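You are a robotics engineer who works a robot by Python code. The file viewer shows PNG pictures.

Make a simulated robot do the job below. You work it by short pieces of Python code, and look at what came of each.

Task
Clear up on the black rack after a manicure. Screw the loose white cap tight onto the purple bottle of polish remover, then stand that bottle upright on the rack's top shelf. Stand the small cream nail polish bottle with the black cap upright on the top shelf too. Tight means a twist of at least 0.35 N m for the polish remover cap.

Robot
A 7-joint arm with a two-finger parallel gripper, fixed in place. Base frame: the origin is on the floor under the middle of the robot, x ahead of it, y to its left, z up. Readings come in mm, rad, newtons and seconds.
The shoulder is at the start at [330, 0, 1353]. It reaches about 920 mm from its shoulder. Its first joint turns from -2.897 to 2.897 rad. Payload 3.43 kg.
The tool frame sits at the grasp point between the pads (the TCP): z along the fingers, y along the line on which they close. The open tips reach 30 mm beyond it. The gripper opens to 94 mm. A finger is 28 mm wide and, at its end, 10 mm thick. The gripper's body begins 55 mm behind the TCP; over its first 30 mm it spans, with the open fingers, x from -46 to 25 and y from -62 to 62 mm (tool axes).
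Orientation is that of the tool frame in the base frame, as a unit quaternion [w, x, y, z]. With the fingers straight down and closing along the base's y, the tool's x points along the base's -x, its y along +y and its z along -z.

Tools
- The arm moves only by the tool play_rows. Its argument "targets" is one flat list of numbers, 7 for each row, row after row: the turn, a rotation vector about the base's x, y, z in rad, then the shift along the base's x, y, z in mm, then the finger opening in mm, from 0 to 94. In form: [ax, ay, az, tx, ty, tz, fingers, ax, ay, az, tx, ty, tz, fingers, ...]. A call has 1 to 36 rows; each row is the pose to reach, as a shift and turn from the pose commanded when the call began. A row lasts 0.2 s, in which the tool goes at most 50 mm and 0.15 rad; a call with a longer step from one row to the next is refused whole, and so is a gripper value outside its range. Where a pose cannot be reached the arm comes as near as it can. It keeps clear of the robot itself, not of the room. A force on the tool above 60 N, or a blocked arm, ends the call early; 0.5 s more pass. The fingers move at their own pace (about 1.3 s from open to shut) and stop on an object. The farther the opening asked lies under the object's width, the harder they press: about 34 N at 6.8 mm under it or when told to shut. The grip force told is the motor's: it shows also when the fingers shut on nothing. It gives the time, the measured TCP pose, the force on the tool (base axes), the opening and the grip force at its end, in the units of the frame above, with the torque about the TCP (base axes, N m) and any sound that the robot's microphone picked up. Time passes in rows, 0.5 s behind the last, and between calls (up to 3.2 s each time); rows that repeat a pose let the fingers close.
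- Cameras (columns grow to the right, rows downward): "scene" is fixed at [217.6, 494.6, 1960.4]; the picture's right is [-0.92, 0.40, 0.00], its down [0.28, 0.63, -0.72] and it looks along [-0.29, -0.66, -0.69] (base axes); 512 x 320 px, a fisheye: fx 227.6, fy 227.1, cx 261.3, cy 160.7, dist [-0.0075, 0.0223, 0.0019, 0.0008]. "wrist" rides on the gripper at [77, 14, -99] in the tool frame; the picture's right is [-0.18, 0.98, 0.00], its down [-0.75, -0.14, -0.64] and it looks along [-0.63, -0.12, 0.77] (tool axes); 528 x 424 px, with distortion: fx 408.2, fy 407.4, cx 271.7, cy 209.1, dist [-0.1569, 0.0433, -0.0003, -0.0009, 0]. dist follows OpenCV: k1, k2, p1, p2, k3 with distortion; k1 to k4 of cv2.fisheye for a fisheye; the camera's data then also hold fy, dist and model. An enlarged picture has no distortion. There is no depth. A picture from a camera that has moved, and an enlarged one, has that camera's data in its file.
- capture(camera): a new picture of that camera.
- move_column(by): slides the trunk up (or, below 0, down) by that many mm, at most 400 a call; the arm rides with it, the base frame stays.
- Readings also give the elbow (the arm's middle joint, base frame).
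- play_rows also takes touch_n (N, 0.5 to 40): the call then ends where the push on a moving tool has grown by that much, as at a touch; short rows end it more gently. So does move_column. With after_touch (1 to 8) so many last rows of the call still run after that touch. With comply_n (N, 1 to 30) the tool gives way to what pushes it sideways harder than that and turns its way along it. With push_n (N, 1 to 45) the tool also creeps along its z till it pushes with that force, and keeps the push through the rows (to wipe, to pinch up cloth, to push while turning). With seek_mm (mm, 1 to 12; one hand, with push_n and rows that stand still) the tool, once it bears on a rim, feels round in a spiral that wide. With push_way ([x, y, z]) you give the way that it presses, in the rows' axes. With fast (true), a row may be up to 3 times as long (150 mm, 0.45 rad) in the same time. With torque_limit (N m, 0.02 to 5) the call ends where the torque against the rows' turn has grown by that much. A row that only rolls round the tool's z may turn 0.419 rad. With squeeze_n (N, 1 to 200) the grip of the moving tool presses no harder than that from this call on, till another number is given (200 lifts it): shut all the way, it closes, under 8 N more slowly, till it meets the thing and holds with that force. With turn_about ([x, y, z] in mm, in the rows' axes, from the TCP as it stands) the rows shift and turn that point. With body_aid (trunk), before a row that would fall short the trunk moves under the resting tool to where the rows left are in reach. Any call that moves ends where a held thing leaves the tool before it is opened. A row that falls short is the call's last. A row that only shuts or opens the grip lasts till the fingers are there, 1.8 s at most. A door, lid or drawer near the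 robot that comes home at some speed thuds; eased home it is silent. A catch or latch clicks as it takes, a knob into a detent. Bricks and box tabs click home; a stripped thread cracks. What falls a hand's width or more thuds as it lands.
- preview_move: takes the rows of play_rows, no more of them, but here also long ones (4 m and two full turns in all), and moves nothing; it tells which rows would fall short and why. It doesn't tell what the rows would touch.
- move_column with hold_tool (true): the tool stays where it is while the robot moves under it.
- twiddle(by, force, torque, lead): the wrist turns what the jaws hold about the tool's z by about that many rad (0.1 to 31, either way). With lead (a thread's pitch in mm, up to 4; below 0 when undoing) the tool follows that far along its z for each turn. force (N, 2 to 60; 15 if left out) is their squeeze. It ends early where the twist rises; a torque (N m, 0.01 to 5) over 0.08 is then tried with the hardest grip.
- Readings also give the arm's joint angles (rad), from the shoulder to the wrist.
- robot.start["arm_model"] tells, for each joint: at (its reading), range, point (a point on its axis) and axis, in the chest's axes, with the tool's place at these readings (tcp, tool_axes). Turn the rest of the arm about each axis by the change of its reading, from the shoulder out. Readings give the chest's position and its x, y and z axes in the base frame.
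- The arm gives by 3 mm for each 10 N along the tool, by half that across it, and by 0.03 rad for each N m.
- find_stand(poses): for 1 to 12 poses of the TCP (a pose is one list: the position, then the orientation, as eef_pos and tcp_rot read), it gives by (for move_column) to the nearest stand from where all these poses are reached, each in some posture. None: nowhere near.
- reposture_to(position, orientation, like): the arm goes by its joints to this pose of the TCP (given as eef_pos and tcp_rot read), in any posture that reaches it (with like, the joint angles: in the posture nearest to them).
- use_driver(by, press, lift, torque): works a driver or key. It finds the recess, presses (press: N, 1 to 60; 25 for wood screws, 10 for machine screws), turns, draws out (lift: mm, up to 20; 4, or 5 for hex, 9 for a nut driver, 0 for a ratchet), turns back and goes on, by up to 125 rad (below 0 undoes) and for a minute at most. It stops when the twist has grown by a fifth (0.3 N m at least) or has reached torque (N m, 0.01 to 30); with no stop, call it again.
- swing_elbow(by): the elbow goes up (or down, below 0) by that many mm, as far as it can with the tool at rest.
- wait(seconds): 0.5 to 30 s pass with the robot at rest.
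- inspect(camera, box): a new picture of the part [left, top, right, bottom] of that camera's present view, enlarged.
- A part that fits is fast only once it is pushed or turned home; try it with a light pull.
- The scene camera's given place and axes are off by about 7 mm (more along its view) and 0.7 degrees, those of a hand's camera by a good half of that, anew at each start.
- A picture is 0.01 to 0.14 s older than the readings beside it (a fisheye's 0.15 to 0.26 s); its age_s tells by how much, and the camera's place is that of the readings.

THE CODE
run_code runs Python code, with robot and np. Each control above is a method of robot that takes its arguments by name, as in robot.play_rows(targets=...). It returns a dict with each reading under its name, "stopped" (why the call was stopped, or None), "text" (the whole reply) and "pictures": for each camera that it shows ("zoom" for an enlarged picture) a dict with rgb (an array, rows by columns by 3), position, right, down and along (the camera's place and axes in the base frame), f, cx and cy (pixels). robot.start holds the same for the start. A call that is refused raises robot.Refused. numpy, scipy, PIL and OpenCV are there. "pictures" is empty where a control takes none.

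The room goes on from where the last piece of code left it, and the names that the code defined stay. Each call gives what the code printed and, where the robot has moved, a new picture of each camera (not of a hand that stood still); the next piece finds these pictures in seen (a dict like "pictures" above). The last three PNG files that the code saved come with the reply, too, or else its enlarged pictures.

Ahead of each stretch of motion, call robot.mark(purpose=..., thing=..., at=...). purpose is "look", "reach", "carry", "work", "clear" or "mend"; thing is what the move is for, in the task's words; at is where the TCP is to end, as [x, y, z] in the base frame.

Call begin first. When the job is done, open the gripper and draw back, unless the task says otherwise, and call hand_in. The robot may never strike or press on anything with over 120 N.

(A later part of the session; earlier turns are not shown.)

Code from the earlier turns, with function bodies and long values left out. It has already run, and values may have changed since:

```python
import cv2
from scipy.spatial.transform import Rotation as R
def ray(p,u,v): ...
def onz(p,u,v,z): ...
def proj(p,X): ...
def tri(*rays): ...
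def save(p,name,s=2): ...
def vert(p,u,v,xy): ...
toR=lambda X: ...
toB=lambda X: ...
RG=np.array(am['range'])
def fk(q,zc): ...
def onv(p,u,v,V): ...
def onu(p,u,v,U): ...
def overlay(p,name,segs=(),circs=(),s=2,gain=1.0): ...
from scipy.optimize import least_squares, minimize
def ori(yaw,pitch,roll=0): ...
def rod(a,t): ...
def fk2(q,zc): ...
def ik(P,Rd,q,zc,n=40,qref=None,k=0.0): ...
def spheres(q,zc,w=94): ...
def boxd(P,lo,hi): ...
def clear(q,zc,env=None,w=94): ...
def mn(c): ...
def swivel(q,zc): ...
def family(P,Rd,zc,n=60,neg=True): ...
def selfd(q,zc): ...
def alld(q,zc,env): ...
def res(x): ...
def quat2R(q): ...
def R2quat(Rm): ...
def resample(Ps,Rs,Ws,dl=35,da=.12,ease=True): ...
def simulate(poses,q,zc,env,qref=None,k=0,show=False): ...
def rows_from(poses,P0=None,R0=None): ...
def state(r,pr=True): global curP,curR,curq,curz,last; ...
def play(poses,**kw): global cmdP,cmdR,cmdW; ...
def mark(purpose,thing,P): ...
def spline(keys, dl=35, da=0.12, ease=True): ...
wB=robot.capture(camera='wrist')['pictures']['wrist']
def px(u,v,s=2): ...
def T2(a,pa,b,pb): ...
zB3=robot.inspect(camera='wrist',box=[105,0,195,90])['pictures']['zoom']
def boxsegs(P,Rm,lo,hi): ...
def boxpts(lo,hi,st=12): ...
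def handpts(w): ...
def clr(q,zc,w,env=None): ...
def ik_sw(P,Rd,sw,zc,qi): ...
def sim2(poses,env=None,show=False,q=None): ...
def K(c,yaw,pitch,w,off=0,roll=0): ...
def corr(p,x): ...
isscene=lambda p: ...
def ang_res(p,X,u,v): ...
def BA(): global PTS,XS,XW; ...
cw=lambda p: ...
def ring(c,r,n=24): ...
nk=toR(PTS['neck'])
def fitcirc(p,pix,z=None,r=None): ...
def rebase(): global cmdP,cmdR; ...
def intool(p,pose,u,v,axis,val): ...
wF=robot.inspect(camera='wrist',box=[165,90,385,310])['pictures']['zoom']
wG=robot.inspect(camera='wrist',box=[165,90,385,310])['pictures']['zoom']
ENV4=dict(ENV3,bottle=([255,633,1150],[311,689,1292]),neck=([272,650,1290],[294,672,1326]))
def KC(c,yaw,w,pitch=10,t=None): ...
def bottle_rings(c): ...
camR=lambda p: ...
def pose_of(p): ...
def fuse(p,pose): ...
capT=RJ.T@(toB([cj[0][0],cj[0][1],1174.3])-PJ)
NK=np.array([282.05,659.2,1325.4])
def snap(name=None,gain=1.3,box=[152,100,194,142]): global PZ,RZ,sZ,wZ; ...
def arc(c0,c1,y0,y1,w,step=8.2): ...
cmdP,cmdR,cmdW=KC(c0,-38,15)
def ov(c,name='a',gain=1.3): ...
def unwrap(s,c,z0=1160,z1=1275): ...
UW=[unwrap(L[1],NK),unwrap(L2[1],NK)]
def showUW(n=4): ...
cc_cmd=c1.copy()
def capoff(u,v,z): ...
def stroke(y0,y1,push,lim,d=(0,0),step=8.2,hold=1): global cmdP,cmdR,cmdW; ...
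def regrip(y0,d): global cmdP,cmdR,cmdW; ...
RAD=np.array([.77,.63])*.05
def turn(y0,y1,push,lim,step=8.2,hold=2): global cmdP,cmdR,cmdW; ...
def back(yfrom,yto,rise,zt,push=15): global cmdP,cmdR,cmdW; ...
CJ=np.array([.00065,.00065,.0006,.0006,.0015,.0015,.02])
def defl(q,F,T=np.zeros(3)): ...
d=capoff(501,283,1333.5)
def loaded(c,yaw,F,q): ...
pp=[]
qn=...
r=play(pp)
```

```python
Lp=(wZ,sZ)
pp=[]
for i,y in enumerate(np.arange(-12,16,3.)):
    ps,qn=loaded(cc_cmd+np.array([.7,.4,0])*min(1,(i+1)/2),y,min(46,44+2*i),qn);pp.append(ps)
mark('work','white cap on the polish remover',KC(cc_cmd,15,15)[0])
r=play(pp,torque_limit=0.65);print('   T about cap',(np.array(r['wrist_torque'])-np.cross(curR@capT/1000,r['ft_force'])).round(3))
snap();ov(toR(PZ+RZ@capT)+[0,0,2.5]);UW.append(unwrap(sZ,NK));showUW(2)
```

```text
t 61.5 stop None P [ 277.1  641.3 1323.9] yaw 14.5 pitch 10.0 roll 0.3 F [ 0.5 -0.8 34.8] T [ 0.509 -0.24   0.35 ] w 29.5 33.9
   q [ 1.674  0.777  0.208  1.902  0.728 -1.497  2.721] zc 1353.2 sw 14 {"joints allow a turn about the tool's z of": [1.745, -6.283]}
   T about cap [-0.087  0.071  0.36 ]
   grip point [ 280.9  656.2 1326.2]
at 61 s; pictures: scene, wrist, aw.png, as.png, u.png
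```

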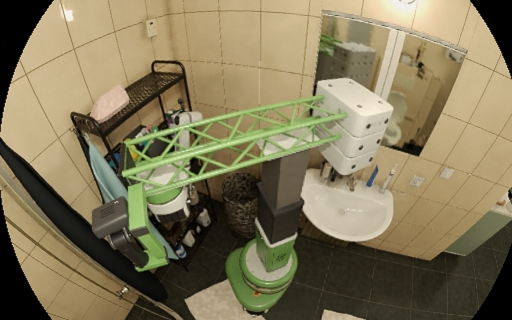

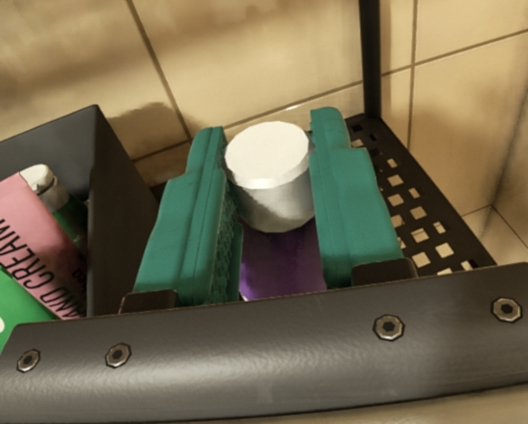

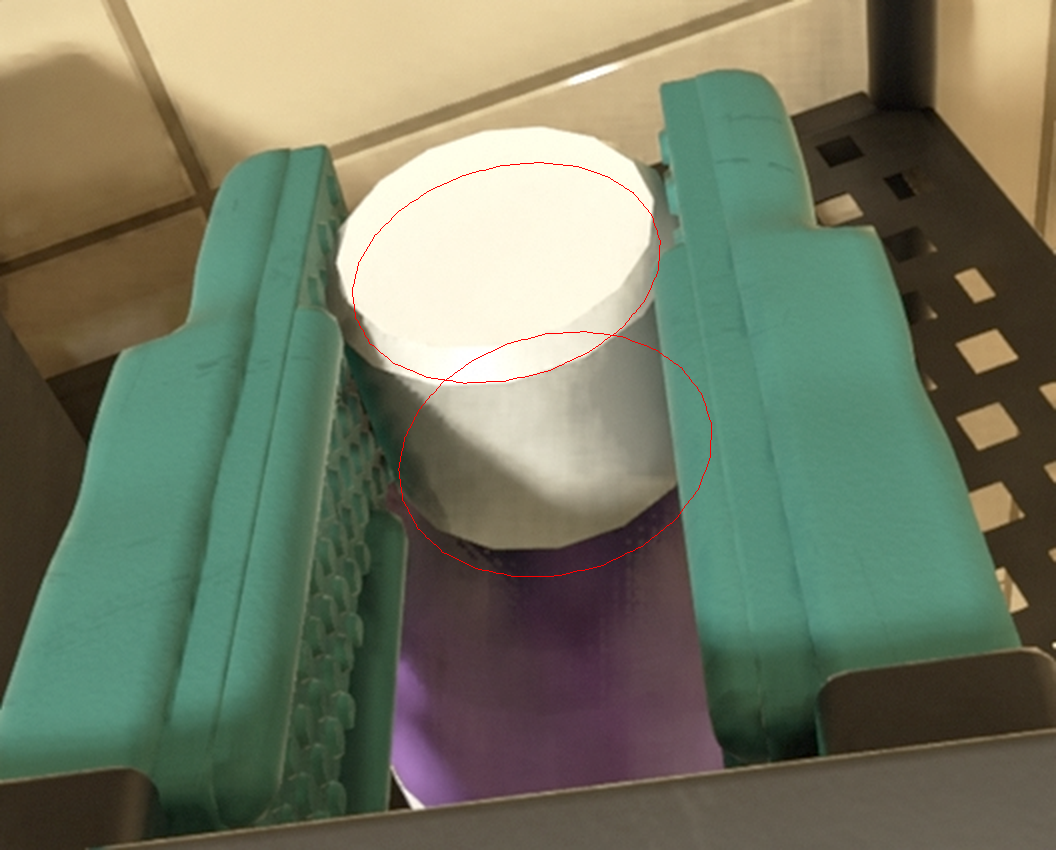

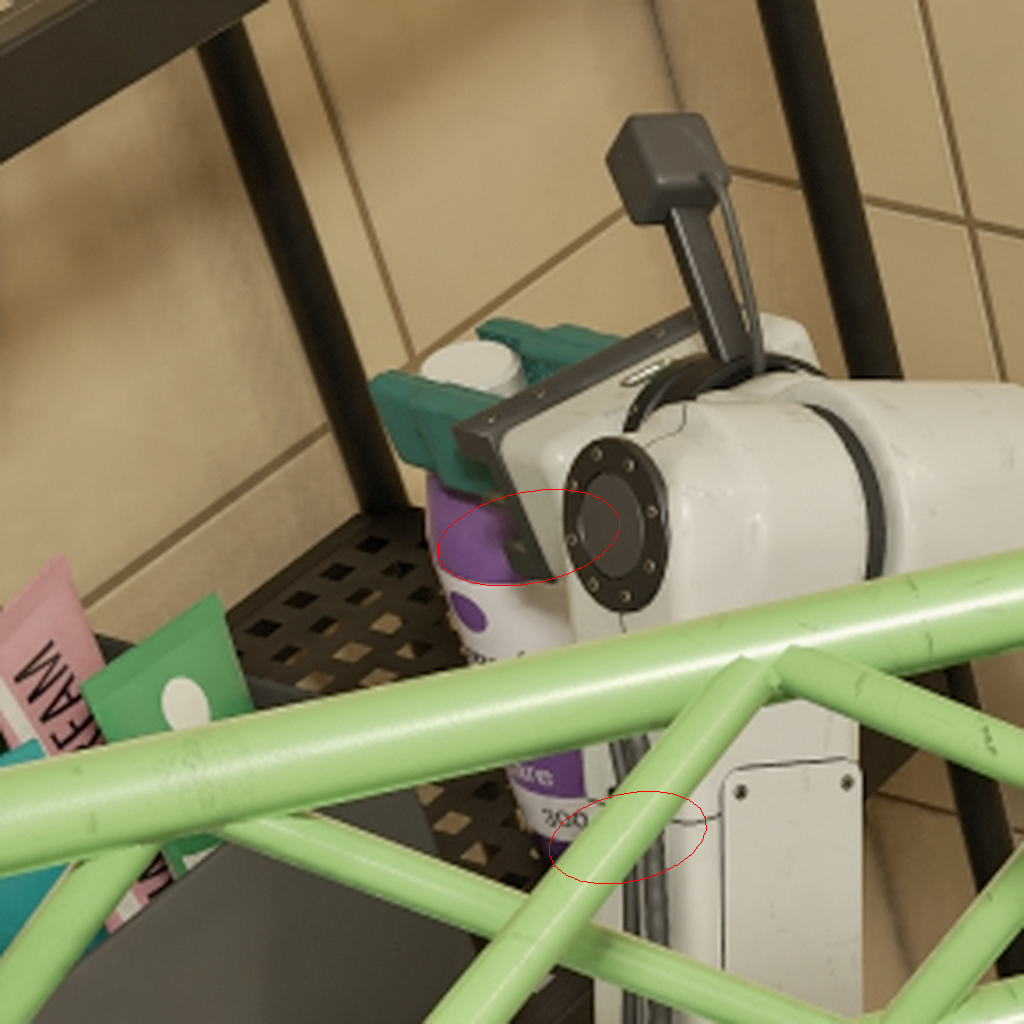

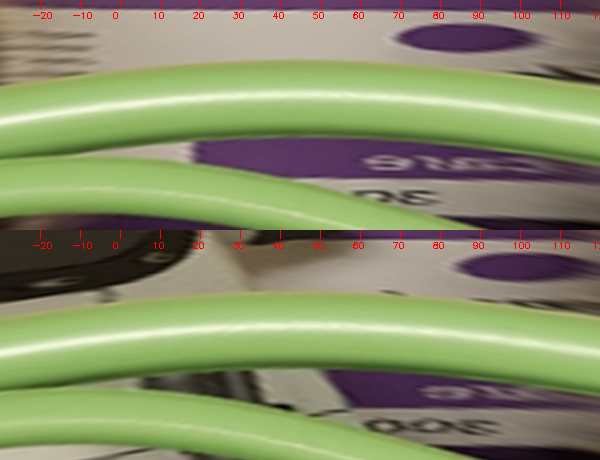

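```python
r=robot.inspect(camera='wrist',box=[185,120,285,220]);print(r.keys(),r['text']);zr1=r['pictures']['zoom']
zr2=robot.inspect(camera='wrist',box=[175,215,275,315])['pictures']['zoom']
overlay(zr1,'a.png',gain=1.3);overlay(zr2,'b.png',gain=1.3)
# rib outline from the wide-open picture
def tray(p,u,v):
    P,Rm=pose_of(p);o,d=ray(cw(p),*px(u,v));return Rm.T@(o-P),Rm.T@d
def fray(p,u,v,w,side):
    o,d=tray(p,u,v);o=o*[1,side,1]-[0,w/2,0];return o,d*[1,side,1]
print('upper rib front end',tri(fray(wB,240,372,94.1,-1),fray(wB,848,270,94.1,1),fray(wG,232,322,44.4,-1),fray(wG,763,233,44.4,1)))
def line2(r_):
    o,d=r_;n=np.array([-d[1],d[0]]);n/=np.linalg.norm(n);n*=np.sign(n[1]);return n,n@o[:2]
for nm,rr in[('open L',fray(wB,205,480,94.1,-1)),('open R',fray(wB,890,395,94.1,1)),('G L',fray(wG,212,560,44.4,-1)),('G R',fray(wG,783,470,44.4,1)),('F R',fray(wF,645,480,25.2,1)),('low G L',fray(wG,312,680,44.4,-1)),('low G R',fray(wG,784,580,44.4,1)),('low F L',fray(wF,418,680,25.2,-1))]:
    n,c=line2(rr);x=12 if not nm.startswith('low') else -12;print(nm,n.round(2),'y at rib',((c-n[0]*x)/n[1]).round(2))
```

```text
dict_keys(['stopped', 'text', '4.18 times; it has an f, cx and cy of its own', 'pictures']) 4.18 times; it has an f, cx and cy of its own
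upper rib front end (array([13.501, -1.017,  2.404]), [np.float64(0.22740424609863166), np.float64(0.4918167898568824), np.float64(0.5225006115771758), np.float64(0.07471539819539302)])
open L [0.67 0.74] y at rib -2.14
open R [0.41 0.91] y at rib -3.14
G L [0.45 0.89] y at rib -3.56
G R [0.08 1.  ] y at rib -2.99
F R [-0.06  1.  ] y at rib -2.19
low G L [0.35 0.94] y at rib -2.56
low G R [0.06 1.  ] y at rib -2.88
low F L [0.27 0.96] y at rib -1.92
at 61 s; pictures: a.png, b.png
```

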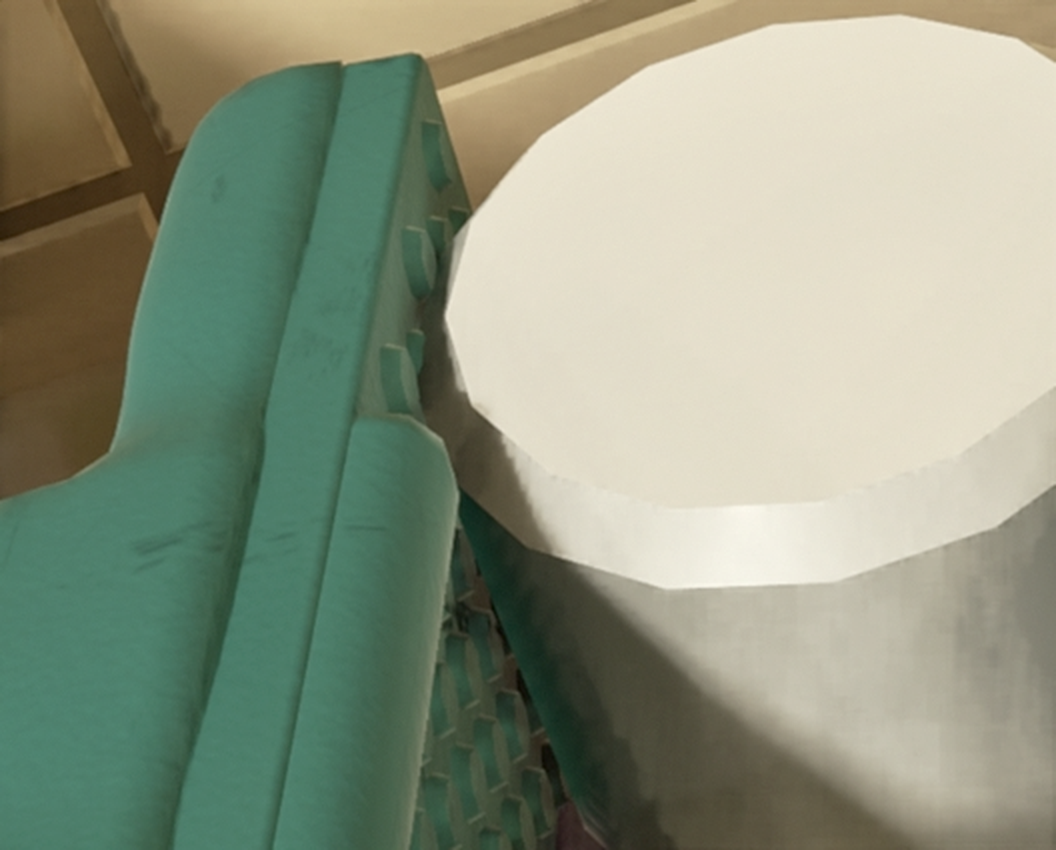

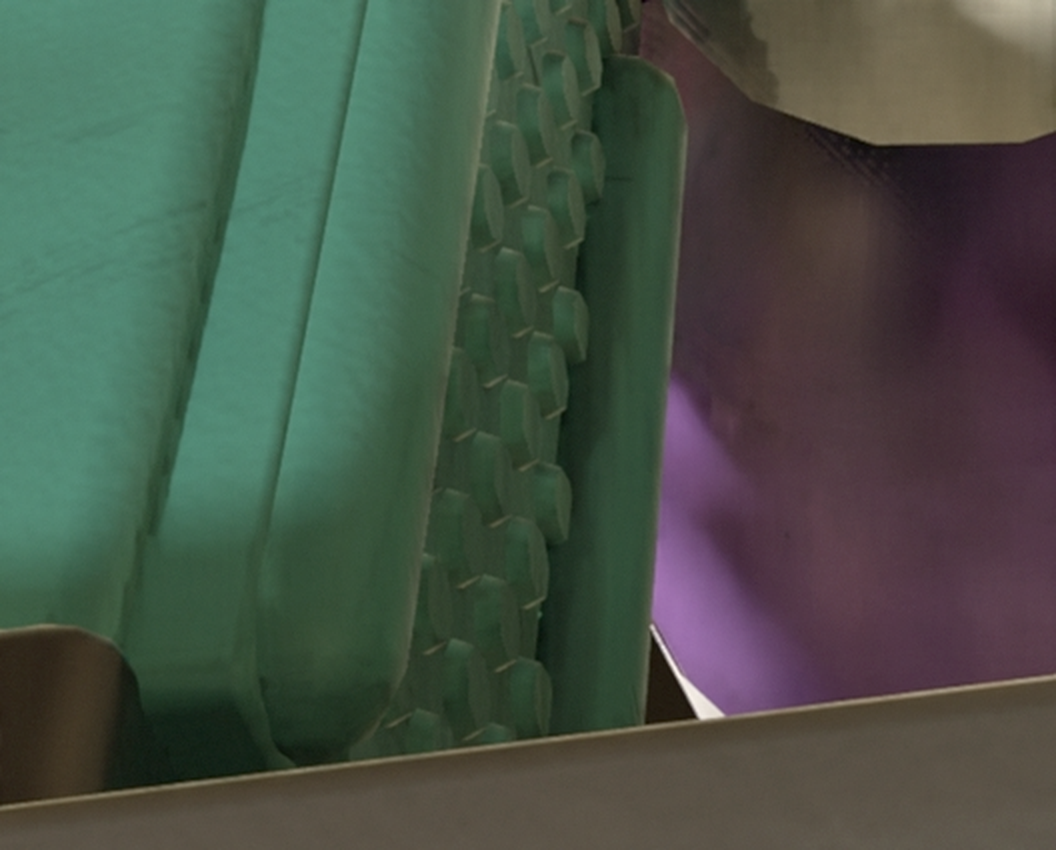

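```python
c=np.array([cc_cmd[0],cc_cmd[1],1326.0]);pp=[]
for F in(26,14,5,0):
    ps,qn=loaded(c+np.array([.7,.4,0])*F/36,15-.4*(1-F/36),F,qn);pp.append(ps)
pp.append(KC(c,14.6,46))
capT2=np.array([9.2,0,4.95]);c2=np.array([cc_cmd[0],cc_cmd[1],1333.2])
a0=pp[-1];a1=KC(c2,-8,46,14,capT2)
pp+=resample([a0[0],a1[0]],[a0[1],a1[1]],[46,46],20,.13)
print(sim2(pp[4:]+[KC(c2,y,31,14,capT2) for y in(10,20,30,40)],ENV4))
mark('work','white cap on the polish remover',a1[0])
r=play(pp)
capT1=capT.copy();capT=capT2
snap();ov(toR(PZ+RZ@capT));UW.append(unwrap(sZ,NK));showUW(3);print(c2)
```

```text
(10, array([ 1.5 ,  0.74,  0.14,  1.95,  0.09, -1.37,  3.  ]), 14, (13, 0, ('bottle', (13, 'hand'))))
t 64.3 stop None P [ 282.1  651.6 1327.5] yaw -7.9 pitch 13.9 roll -0.1 F [ 0.4 -0.6 -0.2] T [-0.035 -0.021 -0.01 ] w 46.3 0.0
   q [ 1.775  0.949  0.227  1.606  1.07  -1.74   2.506] zc 1352.9 sw 15 {"joints allow a turn about the tool's z of": [0.524, -5.585]}
   grip point [ 280.5  658.8 1334.8]
[ 281.308  658.039 1333.2  ]
at 64 s; pictures: scene, wrist, aw.png, as.png, u.png
```

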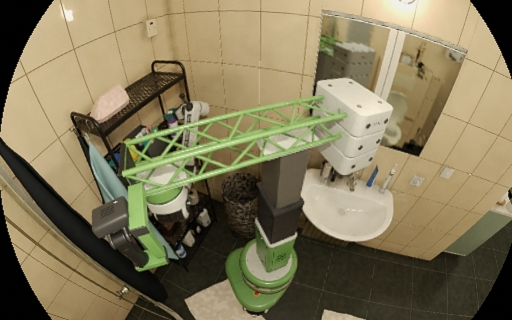

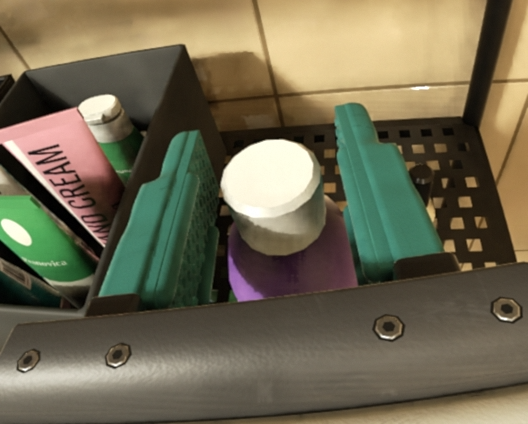

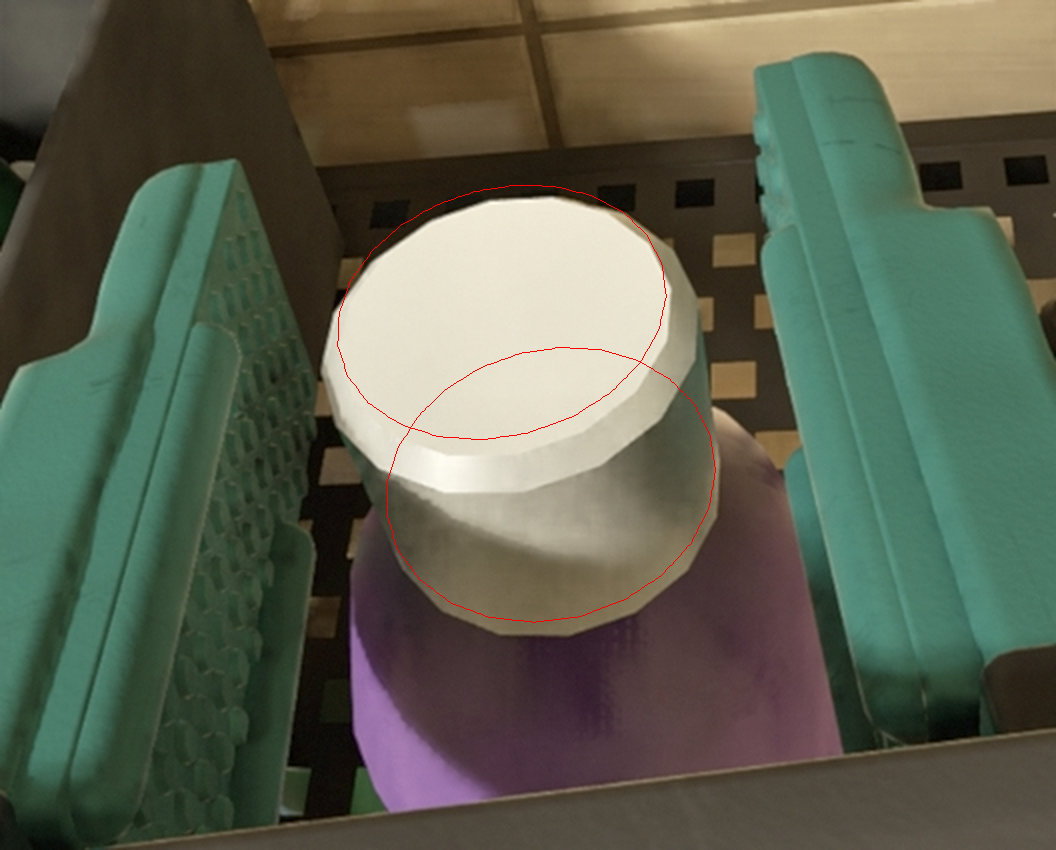

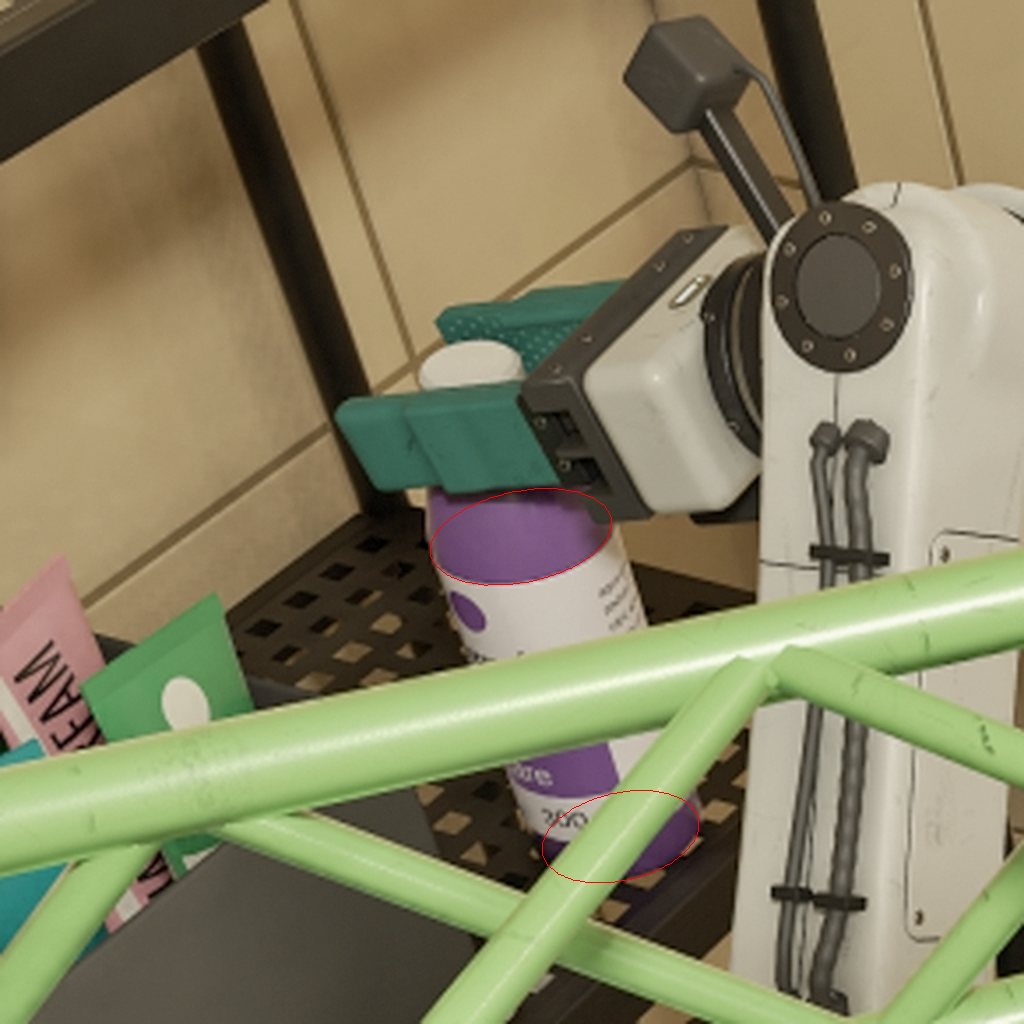

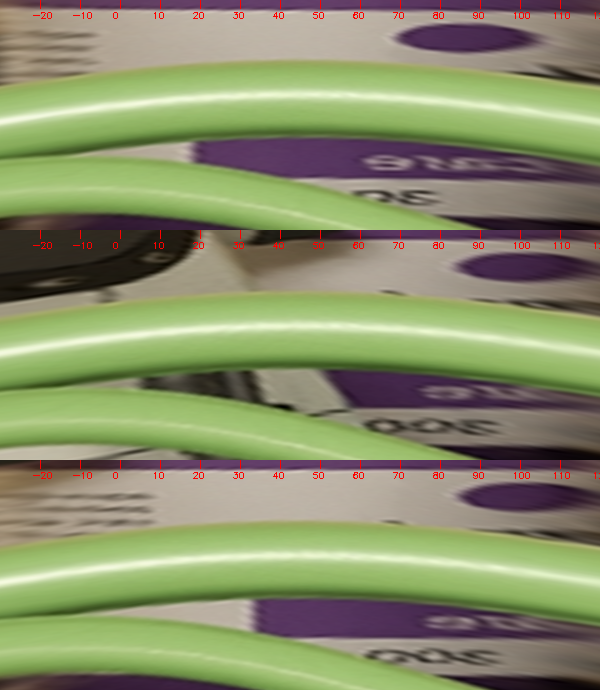

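```python
def captool(pix):
    fitcirc.z0=1333.;f=fitcirc(wZ,pix,r=13.45);t=RZ.T@(toB(f[0])-PZ);print('cap top',f,'in tool',t.round(2));return t
t=captool([(334,350),(347,397),(383,435),(440,455),(505,455),(572,431),(630,390),(665,337),(668,285),(611,211),(560,197),(502,199),(447,213),(395,241)])
print(toR(RZ@(t-capT2)))
```

```text
cap top (array([ 280.87,  656.48, 1335.76]), np.float64(0.33)) in tool [9.59 0.09 2.45]
[ 0.414 -2.301  0.98 ]
at 64 s; pictures: none, as the robot has not moved
```

```python
c2=c2+[0.3,-1.6,0.2]
r=play([KC(c2,-8,42,14),KC(c2,-8,15,14)])
La=snap();overlay(wZ,'a.png',ring(toR(PZ+RZ@capT),13.45),gain=1.2)
def loaded(c,yaw,F,q,pitch=14):
    P,Rm,w=KC(c,yaw,15,pitch);q,_=ik(P,Rm,q,curz);a,b=defl(q,[0,0,F*1.1])
    R2=R.from_rotvec(-b).as_matrix()@Rm
    return (toB(np.array(c)+np.array([.6,.4,0])*F/45)-a-R2@capT,R2,15),q
if r['grip_width']<32.5:
    qn=np.clip(curq,RG[:,0],RG[:,1]);pp=[]
    for F in(6,15,24,32,39,44,47):
        ps,qn=loaded(c2,-8+F/47*.5,F,qn);pp.append(ps)
    r=play(pp);print('   T about cap',(np.array(r['wrist_torque'])-np.cross(curR@capT/1000,r['ft_force'])).round(3))
    Lb=snap();ov(toR(PZ+RZ@capT),'b',1.2);UW.append(unwrap(sZ,NK))
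```

```text
t 65.1 stop None P [ 281.9  647.9 1326.2] yaw -8.0 pitch 13.9 roll -0.1 F [-0.4 -0.6  0.3] T [-0.014 -0.     0.03 ] w 31.2 34.3
   q [ 1.778  0.949  0.229  1.606  1.073 -1.744  2.505] zc 1353.0 sw 15 {"joints allow a turn about the tool's z of": [0.524, -5.585]}
   grip point [ 281.2  655.6 1334. ]
t 66.9 stop None P [ 283.8  647.4 1321.7] yaw -7.8 pitch 14.2 roll 0.5 F [-1.1  3.  35.4] T [ 0.247 -0.276 -0.02 ] w 33.4 33.4
   q [ 1.791  0.941  0.209  1.606  1.079 -1.735  2.517] zc 1353.9 sw 14 {"joints allow a turn about the tool's z of": [0.524, -5.585]}
   T about cap [-0.227  0.195 -0.025]
   grip point [ 282.2  655.  1329.3]
at 67 s; pictures: scene, wrist, a.png, bw.png, bs.png
```

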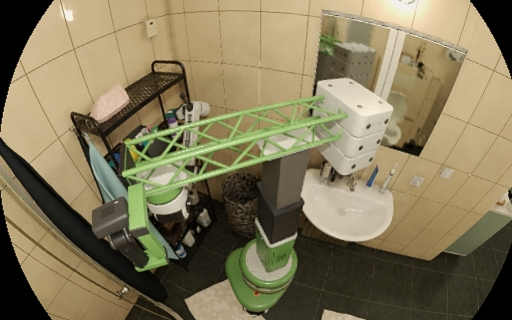

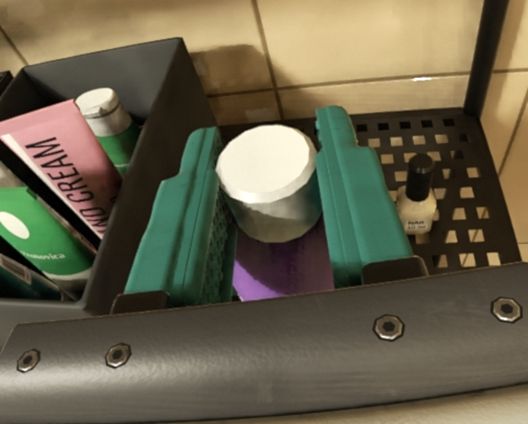

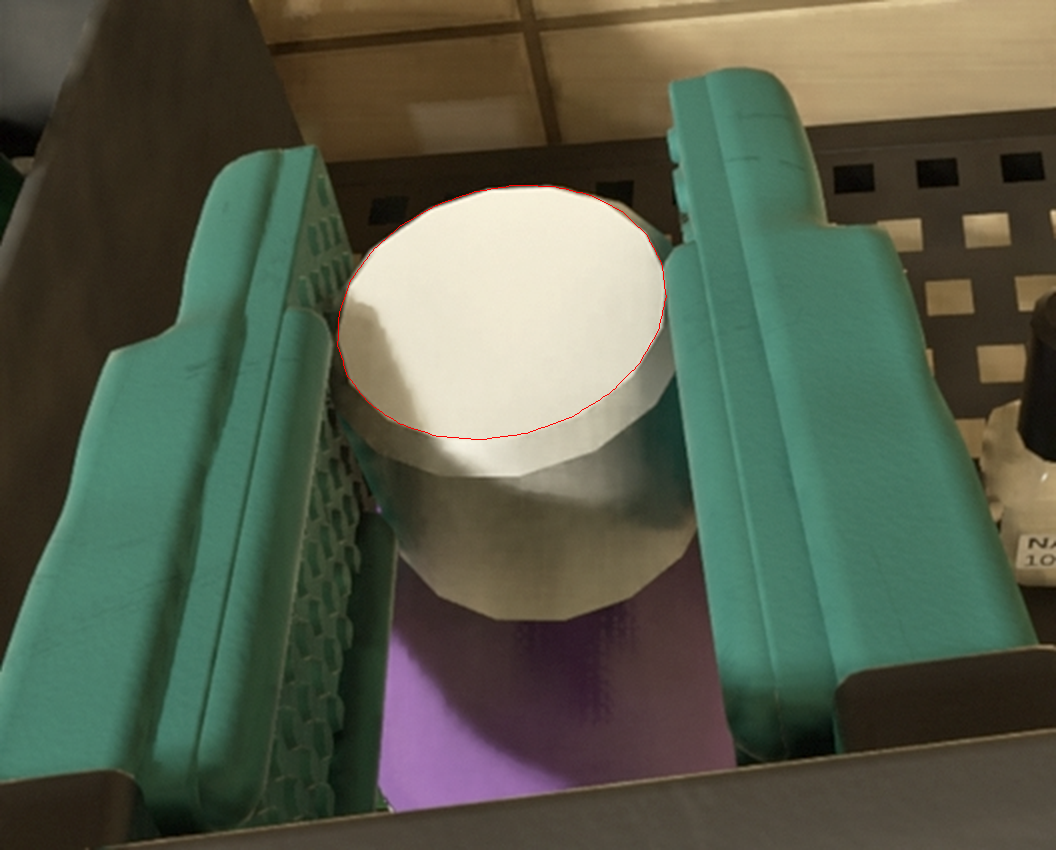

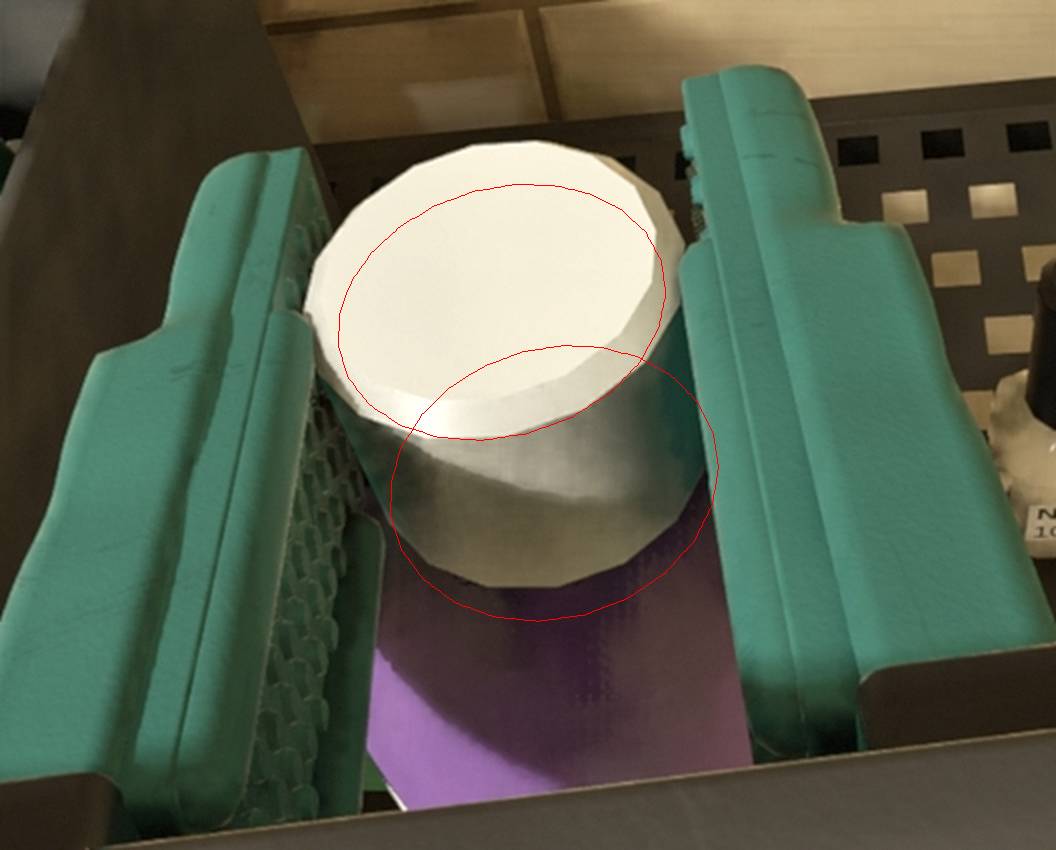

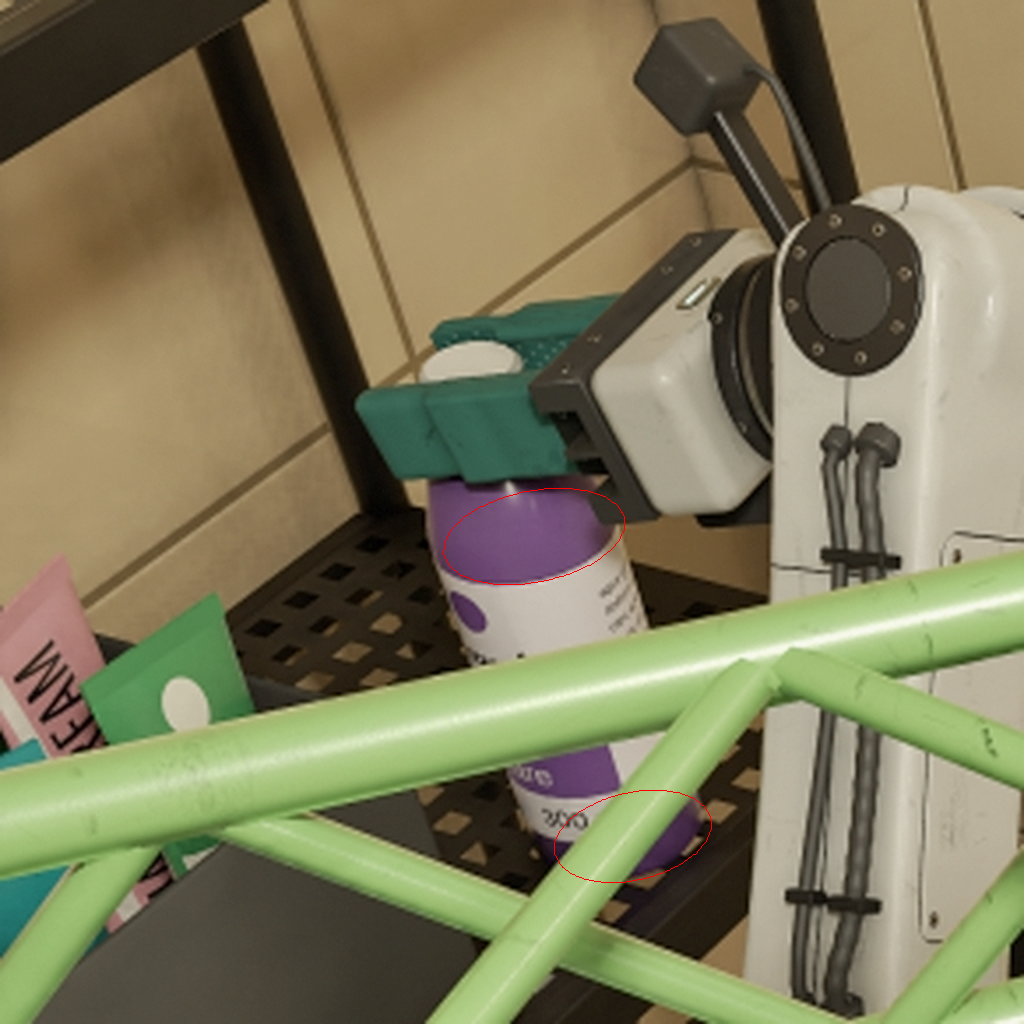

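```python
from scipy.ndimage import map_coordinates, gaussian_filter
def polyfit_cap(w,c0,yaw):
    g=gaussian_filter(np.asarray(w['rgb']).astype(float).mean(2),.6)
    def edge(az,r0,z):
        rr=np.arange(r0-1.3,r0+1.3,.02);X=np.stack([c0[0]+rr*np.sin(az),c0[1]+rr*np.cos(az),np.full_like(rr,z)],1);uv=proj(w,toB(X))
        v=map_coordinates(g,[uv[:,1],uv[:,0]],order=3);d=-np.gradient(v);i=d.argmax();return X[i,:2],d[i]
    E=[edge(np.radians(yaw+a),13.4,c0[2]) for a in np.arange(-40,33,1.)]
    Pn=np.array([e[0] for e in E]);best=None
    for ph in np.arange(0,22.5,4.):
        def f(x):
            D=Pn-x[:2];a=np.degrees(np.arctan2(D[:,0],D[:,1]));m=(a-x[2])%22.5-11.25
            return np.r_[np.linalg.norm(D,axis=1)*np.cos(np.radians(m))-13.25]
        o=least_squares(f,[c0[0],c0[1],ph],loss='soft_l1',f_scale=.05)
        if best is None or o.cost<best.cost: best=o
    return best.x.round(2),np.std(best.fun).round(3)
def shiftdeg(a,b,rows,cols):
    A=a[rows[0]:rows[1]].astype(np.float32).mean(2);B=b[rows[0]-4:rows[1]+4].astype(np.float32).mean(2)
    m=cv2.matchTemplate(B,A[:,cols[0]:cols[1]],cv2.TM_CCOEFF_NORMED);i=np.unravel_index(m.argmax(),m.shape);return (i[1]-cols[0])/4,m.max().round(2)
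CB=np.array([280.9,656.6])
for nm,(w,s),pc,yaw in[('before',Lp,(505,268),-14.6),('after',La[:2],(502,312),-8),('now',Lb[:2],(486,270),-7.8)]:
    c0=toR(onz(w,*px(*pc),1333.8))+np.array([np.sin(np.radians(yaw)),np.cos(np.radians(yaw)),0])
    print(nm,polyfit_cap(w,c0,yaw),shiftdeg(unwrap(Lp[1],CB),unwrap(s,CB),(145,158),(160,230)),shiftdeg(unwrap(Lp[1],CB),unwrap(s,CB),(150,178),(340,450)))
t=captool([(315,290),(328,338),(365,377),(423,398),(490,398),(560,374),(620,331),(654,277),(657,224),(637,180),(594,152),(540,140),(482,142),(424,157),(372,187)])
up=RZ.T@[0,0,1.];fw=np.array([-up[2],0,up[0]]);Ev=np.array([11.7,0,0])-t;print('rib end above cap top',Ev@up,'ahead',Ev@fw)
# shoulder profile from the first close-up
for a in[(672,265),(830,348),(977,583),(398,345),(338,512)]:
    o,d=ray(cw(zB3),*px(*a));o,d=toR(o),toR(d);tt=(nk[:2]-o[:2])@d[:2]/(d[:2]@d[:2]);X=o+tt*d;print(np.linalg.norm(X[:2]-nk[:2]).round(1),X[2].round(1))
```

```text
before (array([279.74, 656.75,  11.67]), np.float64(0.018)) (np.float64(0.0), np.float32(1.0)) (np.float64(0.0), np.float32(1.0))
after (array([281.25, 655.75,  12.78]), np.float64(0.034)) (np.float64(14.75), np.float32(0.98)) (np.float64(16.25), np.float32(0.9))
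now (array([282.01, 655.55,  12.75]), np.float64(0.045)) (np.float64(14.75), np.float32(0.98)) (np.float64(15.75), np.float32(0.88))
cap top (array([ 282.41,  654.07, 1335.56]), np.float64(0.23)) in tool [15.03  0.01  2.5 ]
rib end above cap top -2.6079578372777763 ahead -3.2442637697752943
11.9 1309.5
22.3 1299.7
28.1 1277.1
11.7 1310.0
21.8 1299.3
at 67 s; pictures: none, as the robot has not moved
```

```python
c=np.array([c2[0],c2[1],c2[2]-5.6]);pp=[]
for F in(26,14,5,0):
    ps,qn=loaded(c,-8+F/47*.5,F,qn);pp.append(ps)
pp.append(KC(c,-8,44,14))
capT3=np.array([-14.,0,16.]);c3=np.array([c2[0],c2[1]+.3,c2[2]])
a0=pp[-1];a1=KC(c3+[0,0,6],-8,44,0,capT3)
pp+=resample([a0[0],a1[0]],[a0[1],a1[1]],[44,44],18,.12)+[(a1[0],a1[1],20)]
print(sim2(pp[4:]+[KC(c3,y,20,0,capT3) for y in(0,10,20,30)],ENV4))
mark('work','white cap on the polish remover',a1[0])
r=play(pp)
capT=capT3
Lc=snap();ov(toR(PZ+RZ@capT)-[0,0,6]);UW.append(unwrap(sZ,NK));print(c3)
```

```text
(10, array([ 1.51,  0.69,  0.26,  2.01,  0.42, -1.22,  2.81]), 16, (7, 0, ('bottle', (7, 'hand'))))
t 70.4 stop None P [ 283.3  639.9 1352.5] yaw -8.1 pitch 0.0 roll -0.2 F [0.4 0.1 0. ] T [ 0.    0.   -0.02] w 20.2 0.1
   q [ 1.747  0.92   0.339  1.634  1.206 -1.634  2.475] zc 1352.8 sw 19 {"joints allow a turn about the tool's z of": [0.524, -5.411]}
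   grip point [ 281.   655.9 1339.6]
[ 281.608  656.739 1333.4  ]
at 70 s; pictures: scene, wrist, aw.png, as.png
```

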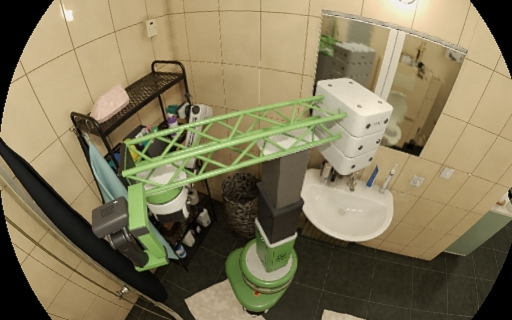

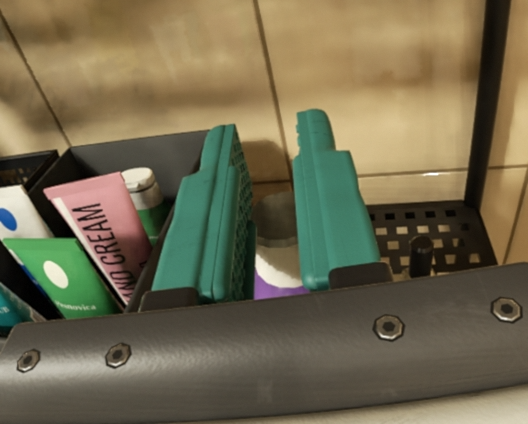

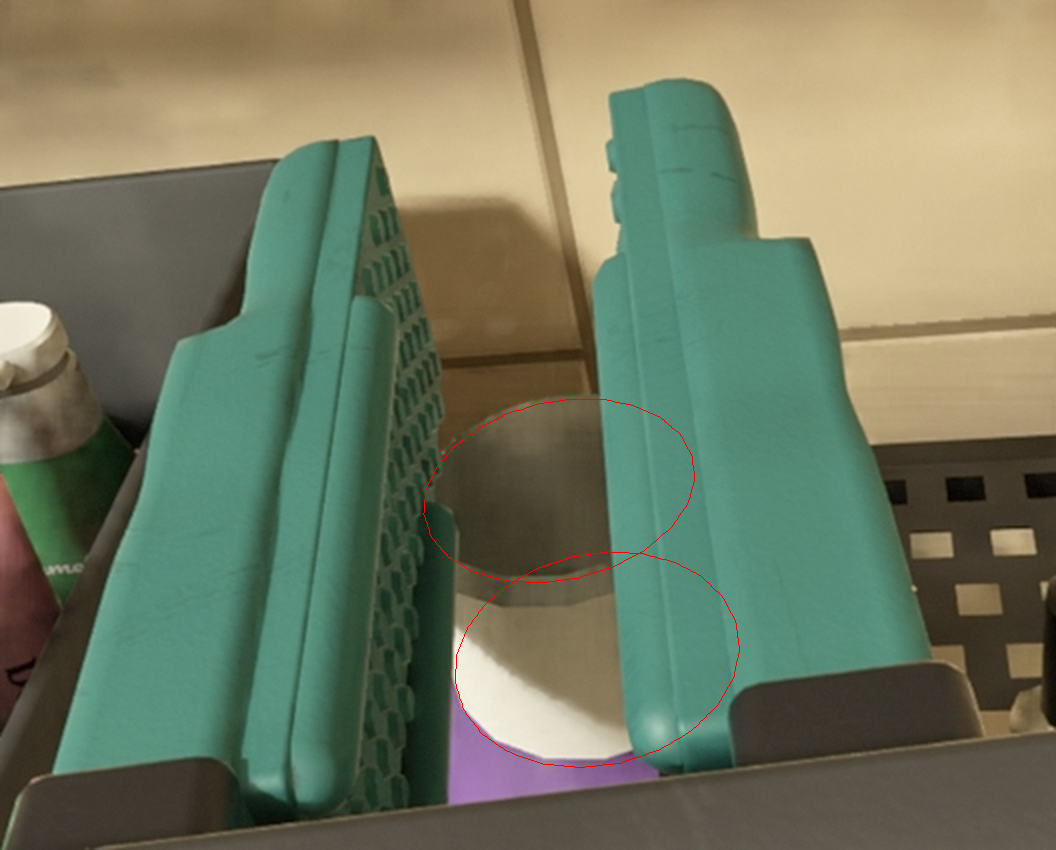

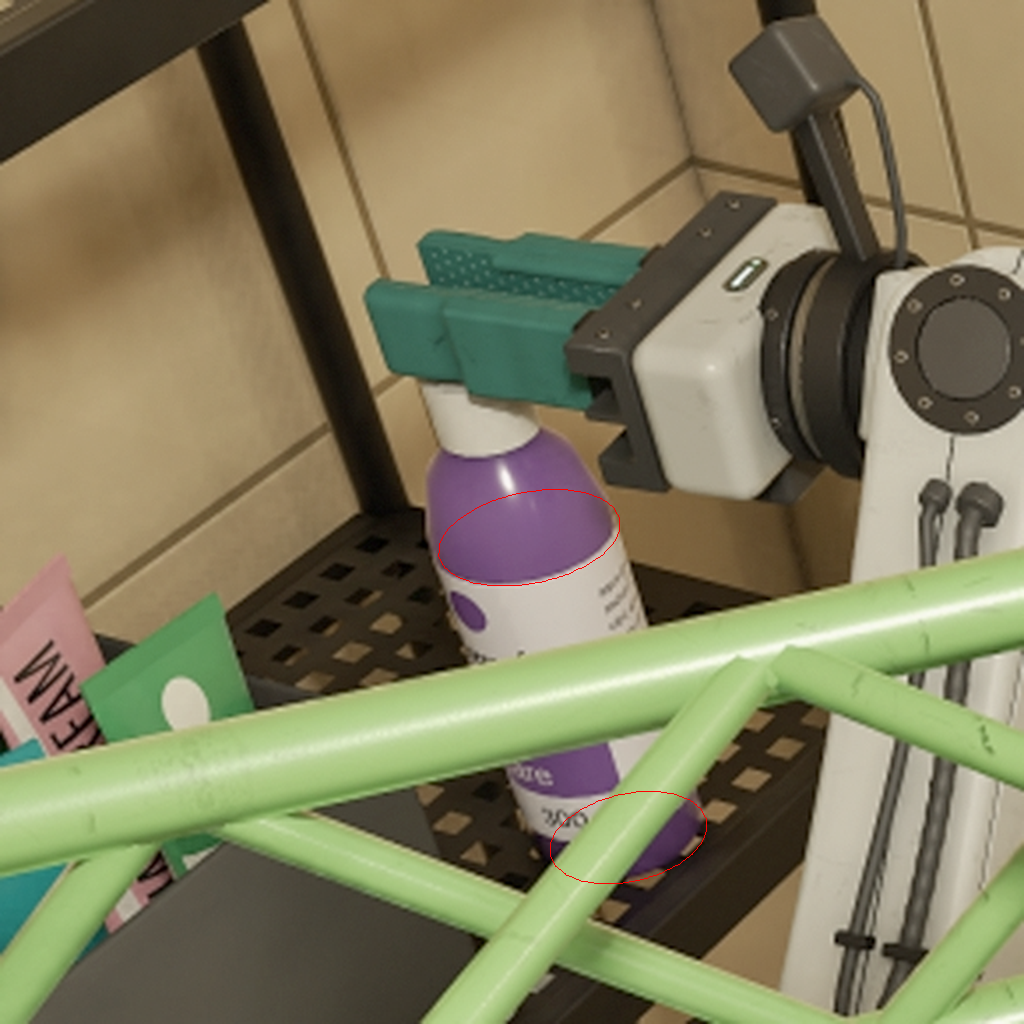

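```python
c3=c3+[0,.5,0]
def loaded(c,yaw,F,q,pitch=0,w=20):
    P,Rm,_=KC(c,yaw,w,pitch);q,_=ik(P,Rm,q,curz);a,b=defl(q,[0,0,F*1.1])
    R2=R.from_rotvec(-b).as_matrix()@Rm
    return (toB(np.array(c)+np.array([.6,.6,0])*F/45)-a-R2@capT,R2,w),q
qn=np.clip(curq,RG[:,0],RG[:,1]);pp=[KC(c3+[0,0,3],-8,20,0),KC(c3,-8,20,0)]
for F in(6,15,24,32,39,44,46):
    ps,qn=loaded(c3,-8+F/46*.4,F,qn);pp.append(ps)
mark('work','white cap on the polish remover',KC(c3,-8,20,0)[0])
Tc=lambda r:print('   T about cap',toR(np.array(r['wrist_torque'])-np.cross(curR@capT/1000,r['ft_force'])).round(3))
r=play(pp);Tc(r)
Ld=snap();ov(toR(PZ+RZ@capT),gain=1.6);UW.append(unwrap(sZ,NK))
```

```text
t 72.6 stop None P [ 283.5  641.3 1347.4] yaw -7.6 pitch -0.3 roll 0.3 F [ 1.5  1.5 46.8] T [ 0.516 -0.035  0.16 ] w 20.3 0.3
   q [ 1.74   0.906  0.342  1.637  1.199 -1.618  2.471] zc 1353.0 sw 19 {"joints allow a turn about the tool's z of": [0.524, -5.411]}
   T about cap [-0.249 -0.117  0.187]
   grip point [ 281.7  657.2 1333.6]
at 73 s; pictures: scene, wrist, aw.png, as.png
```

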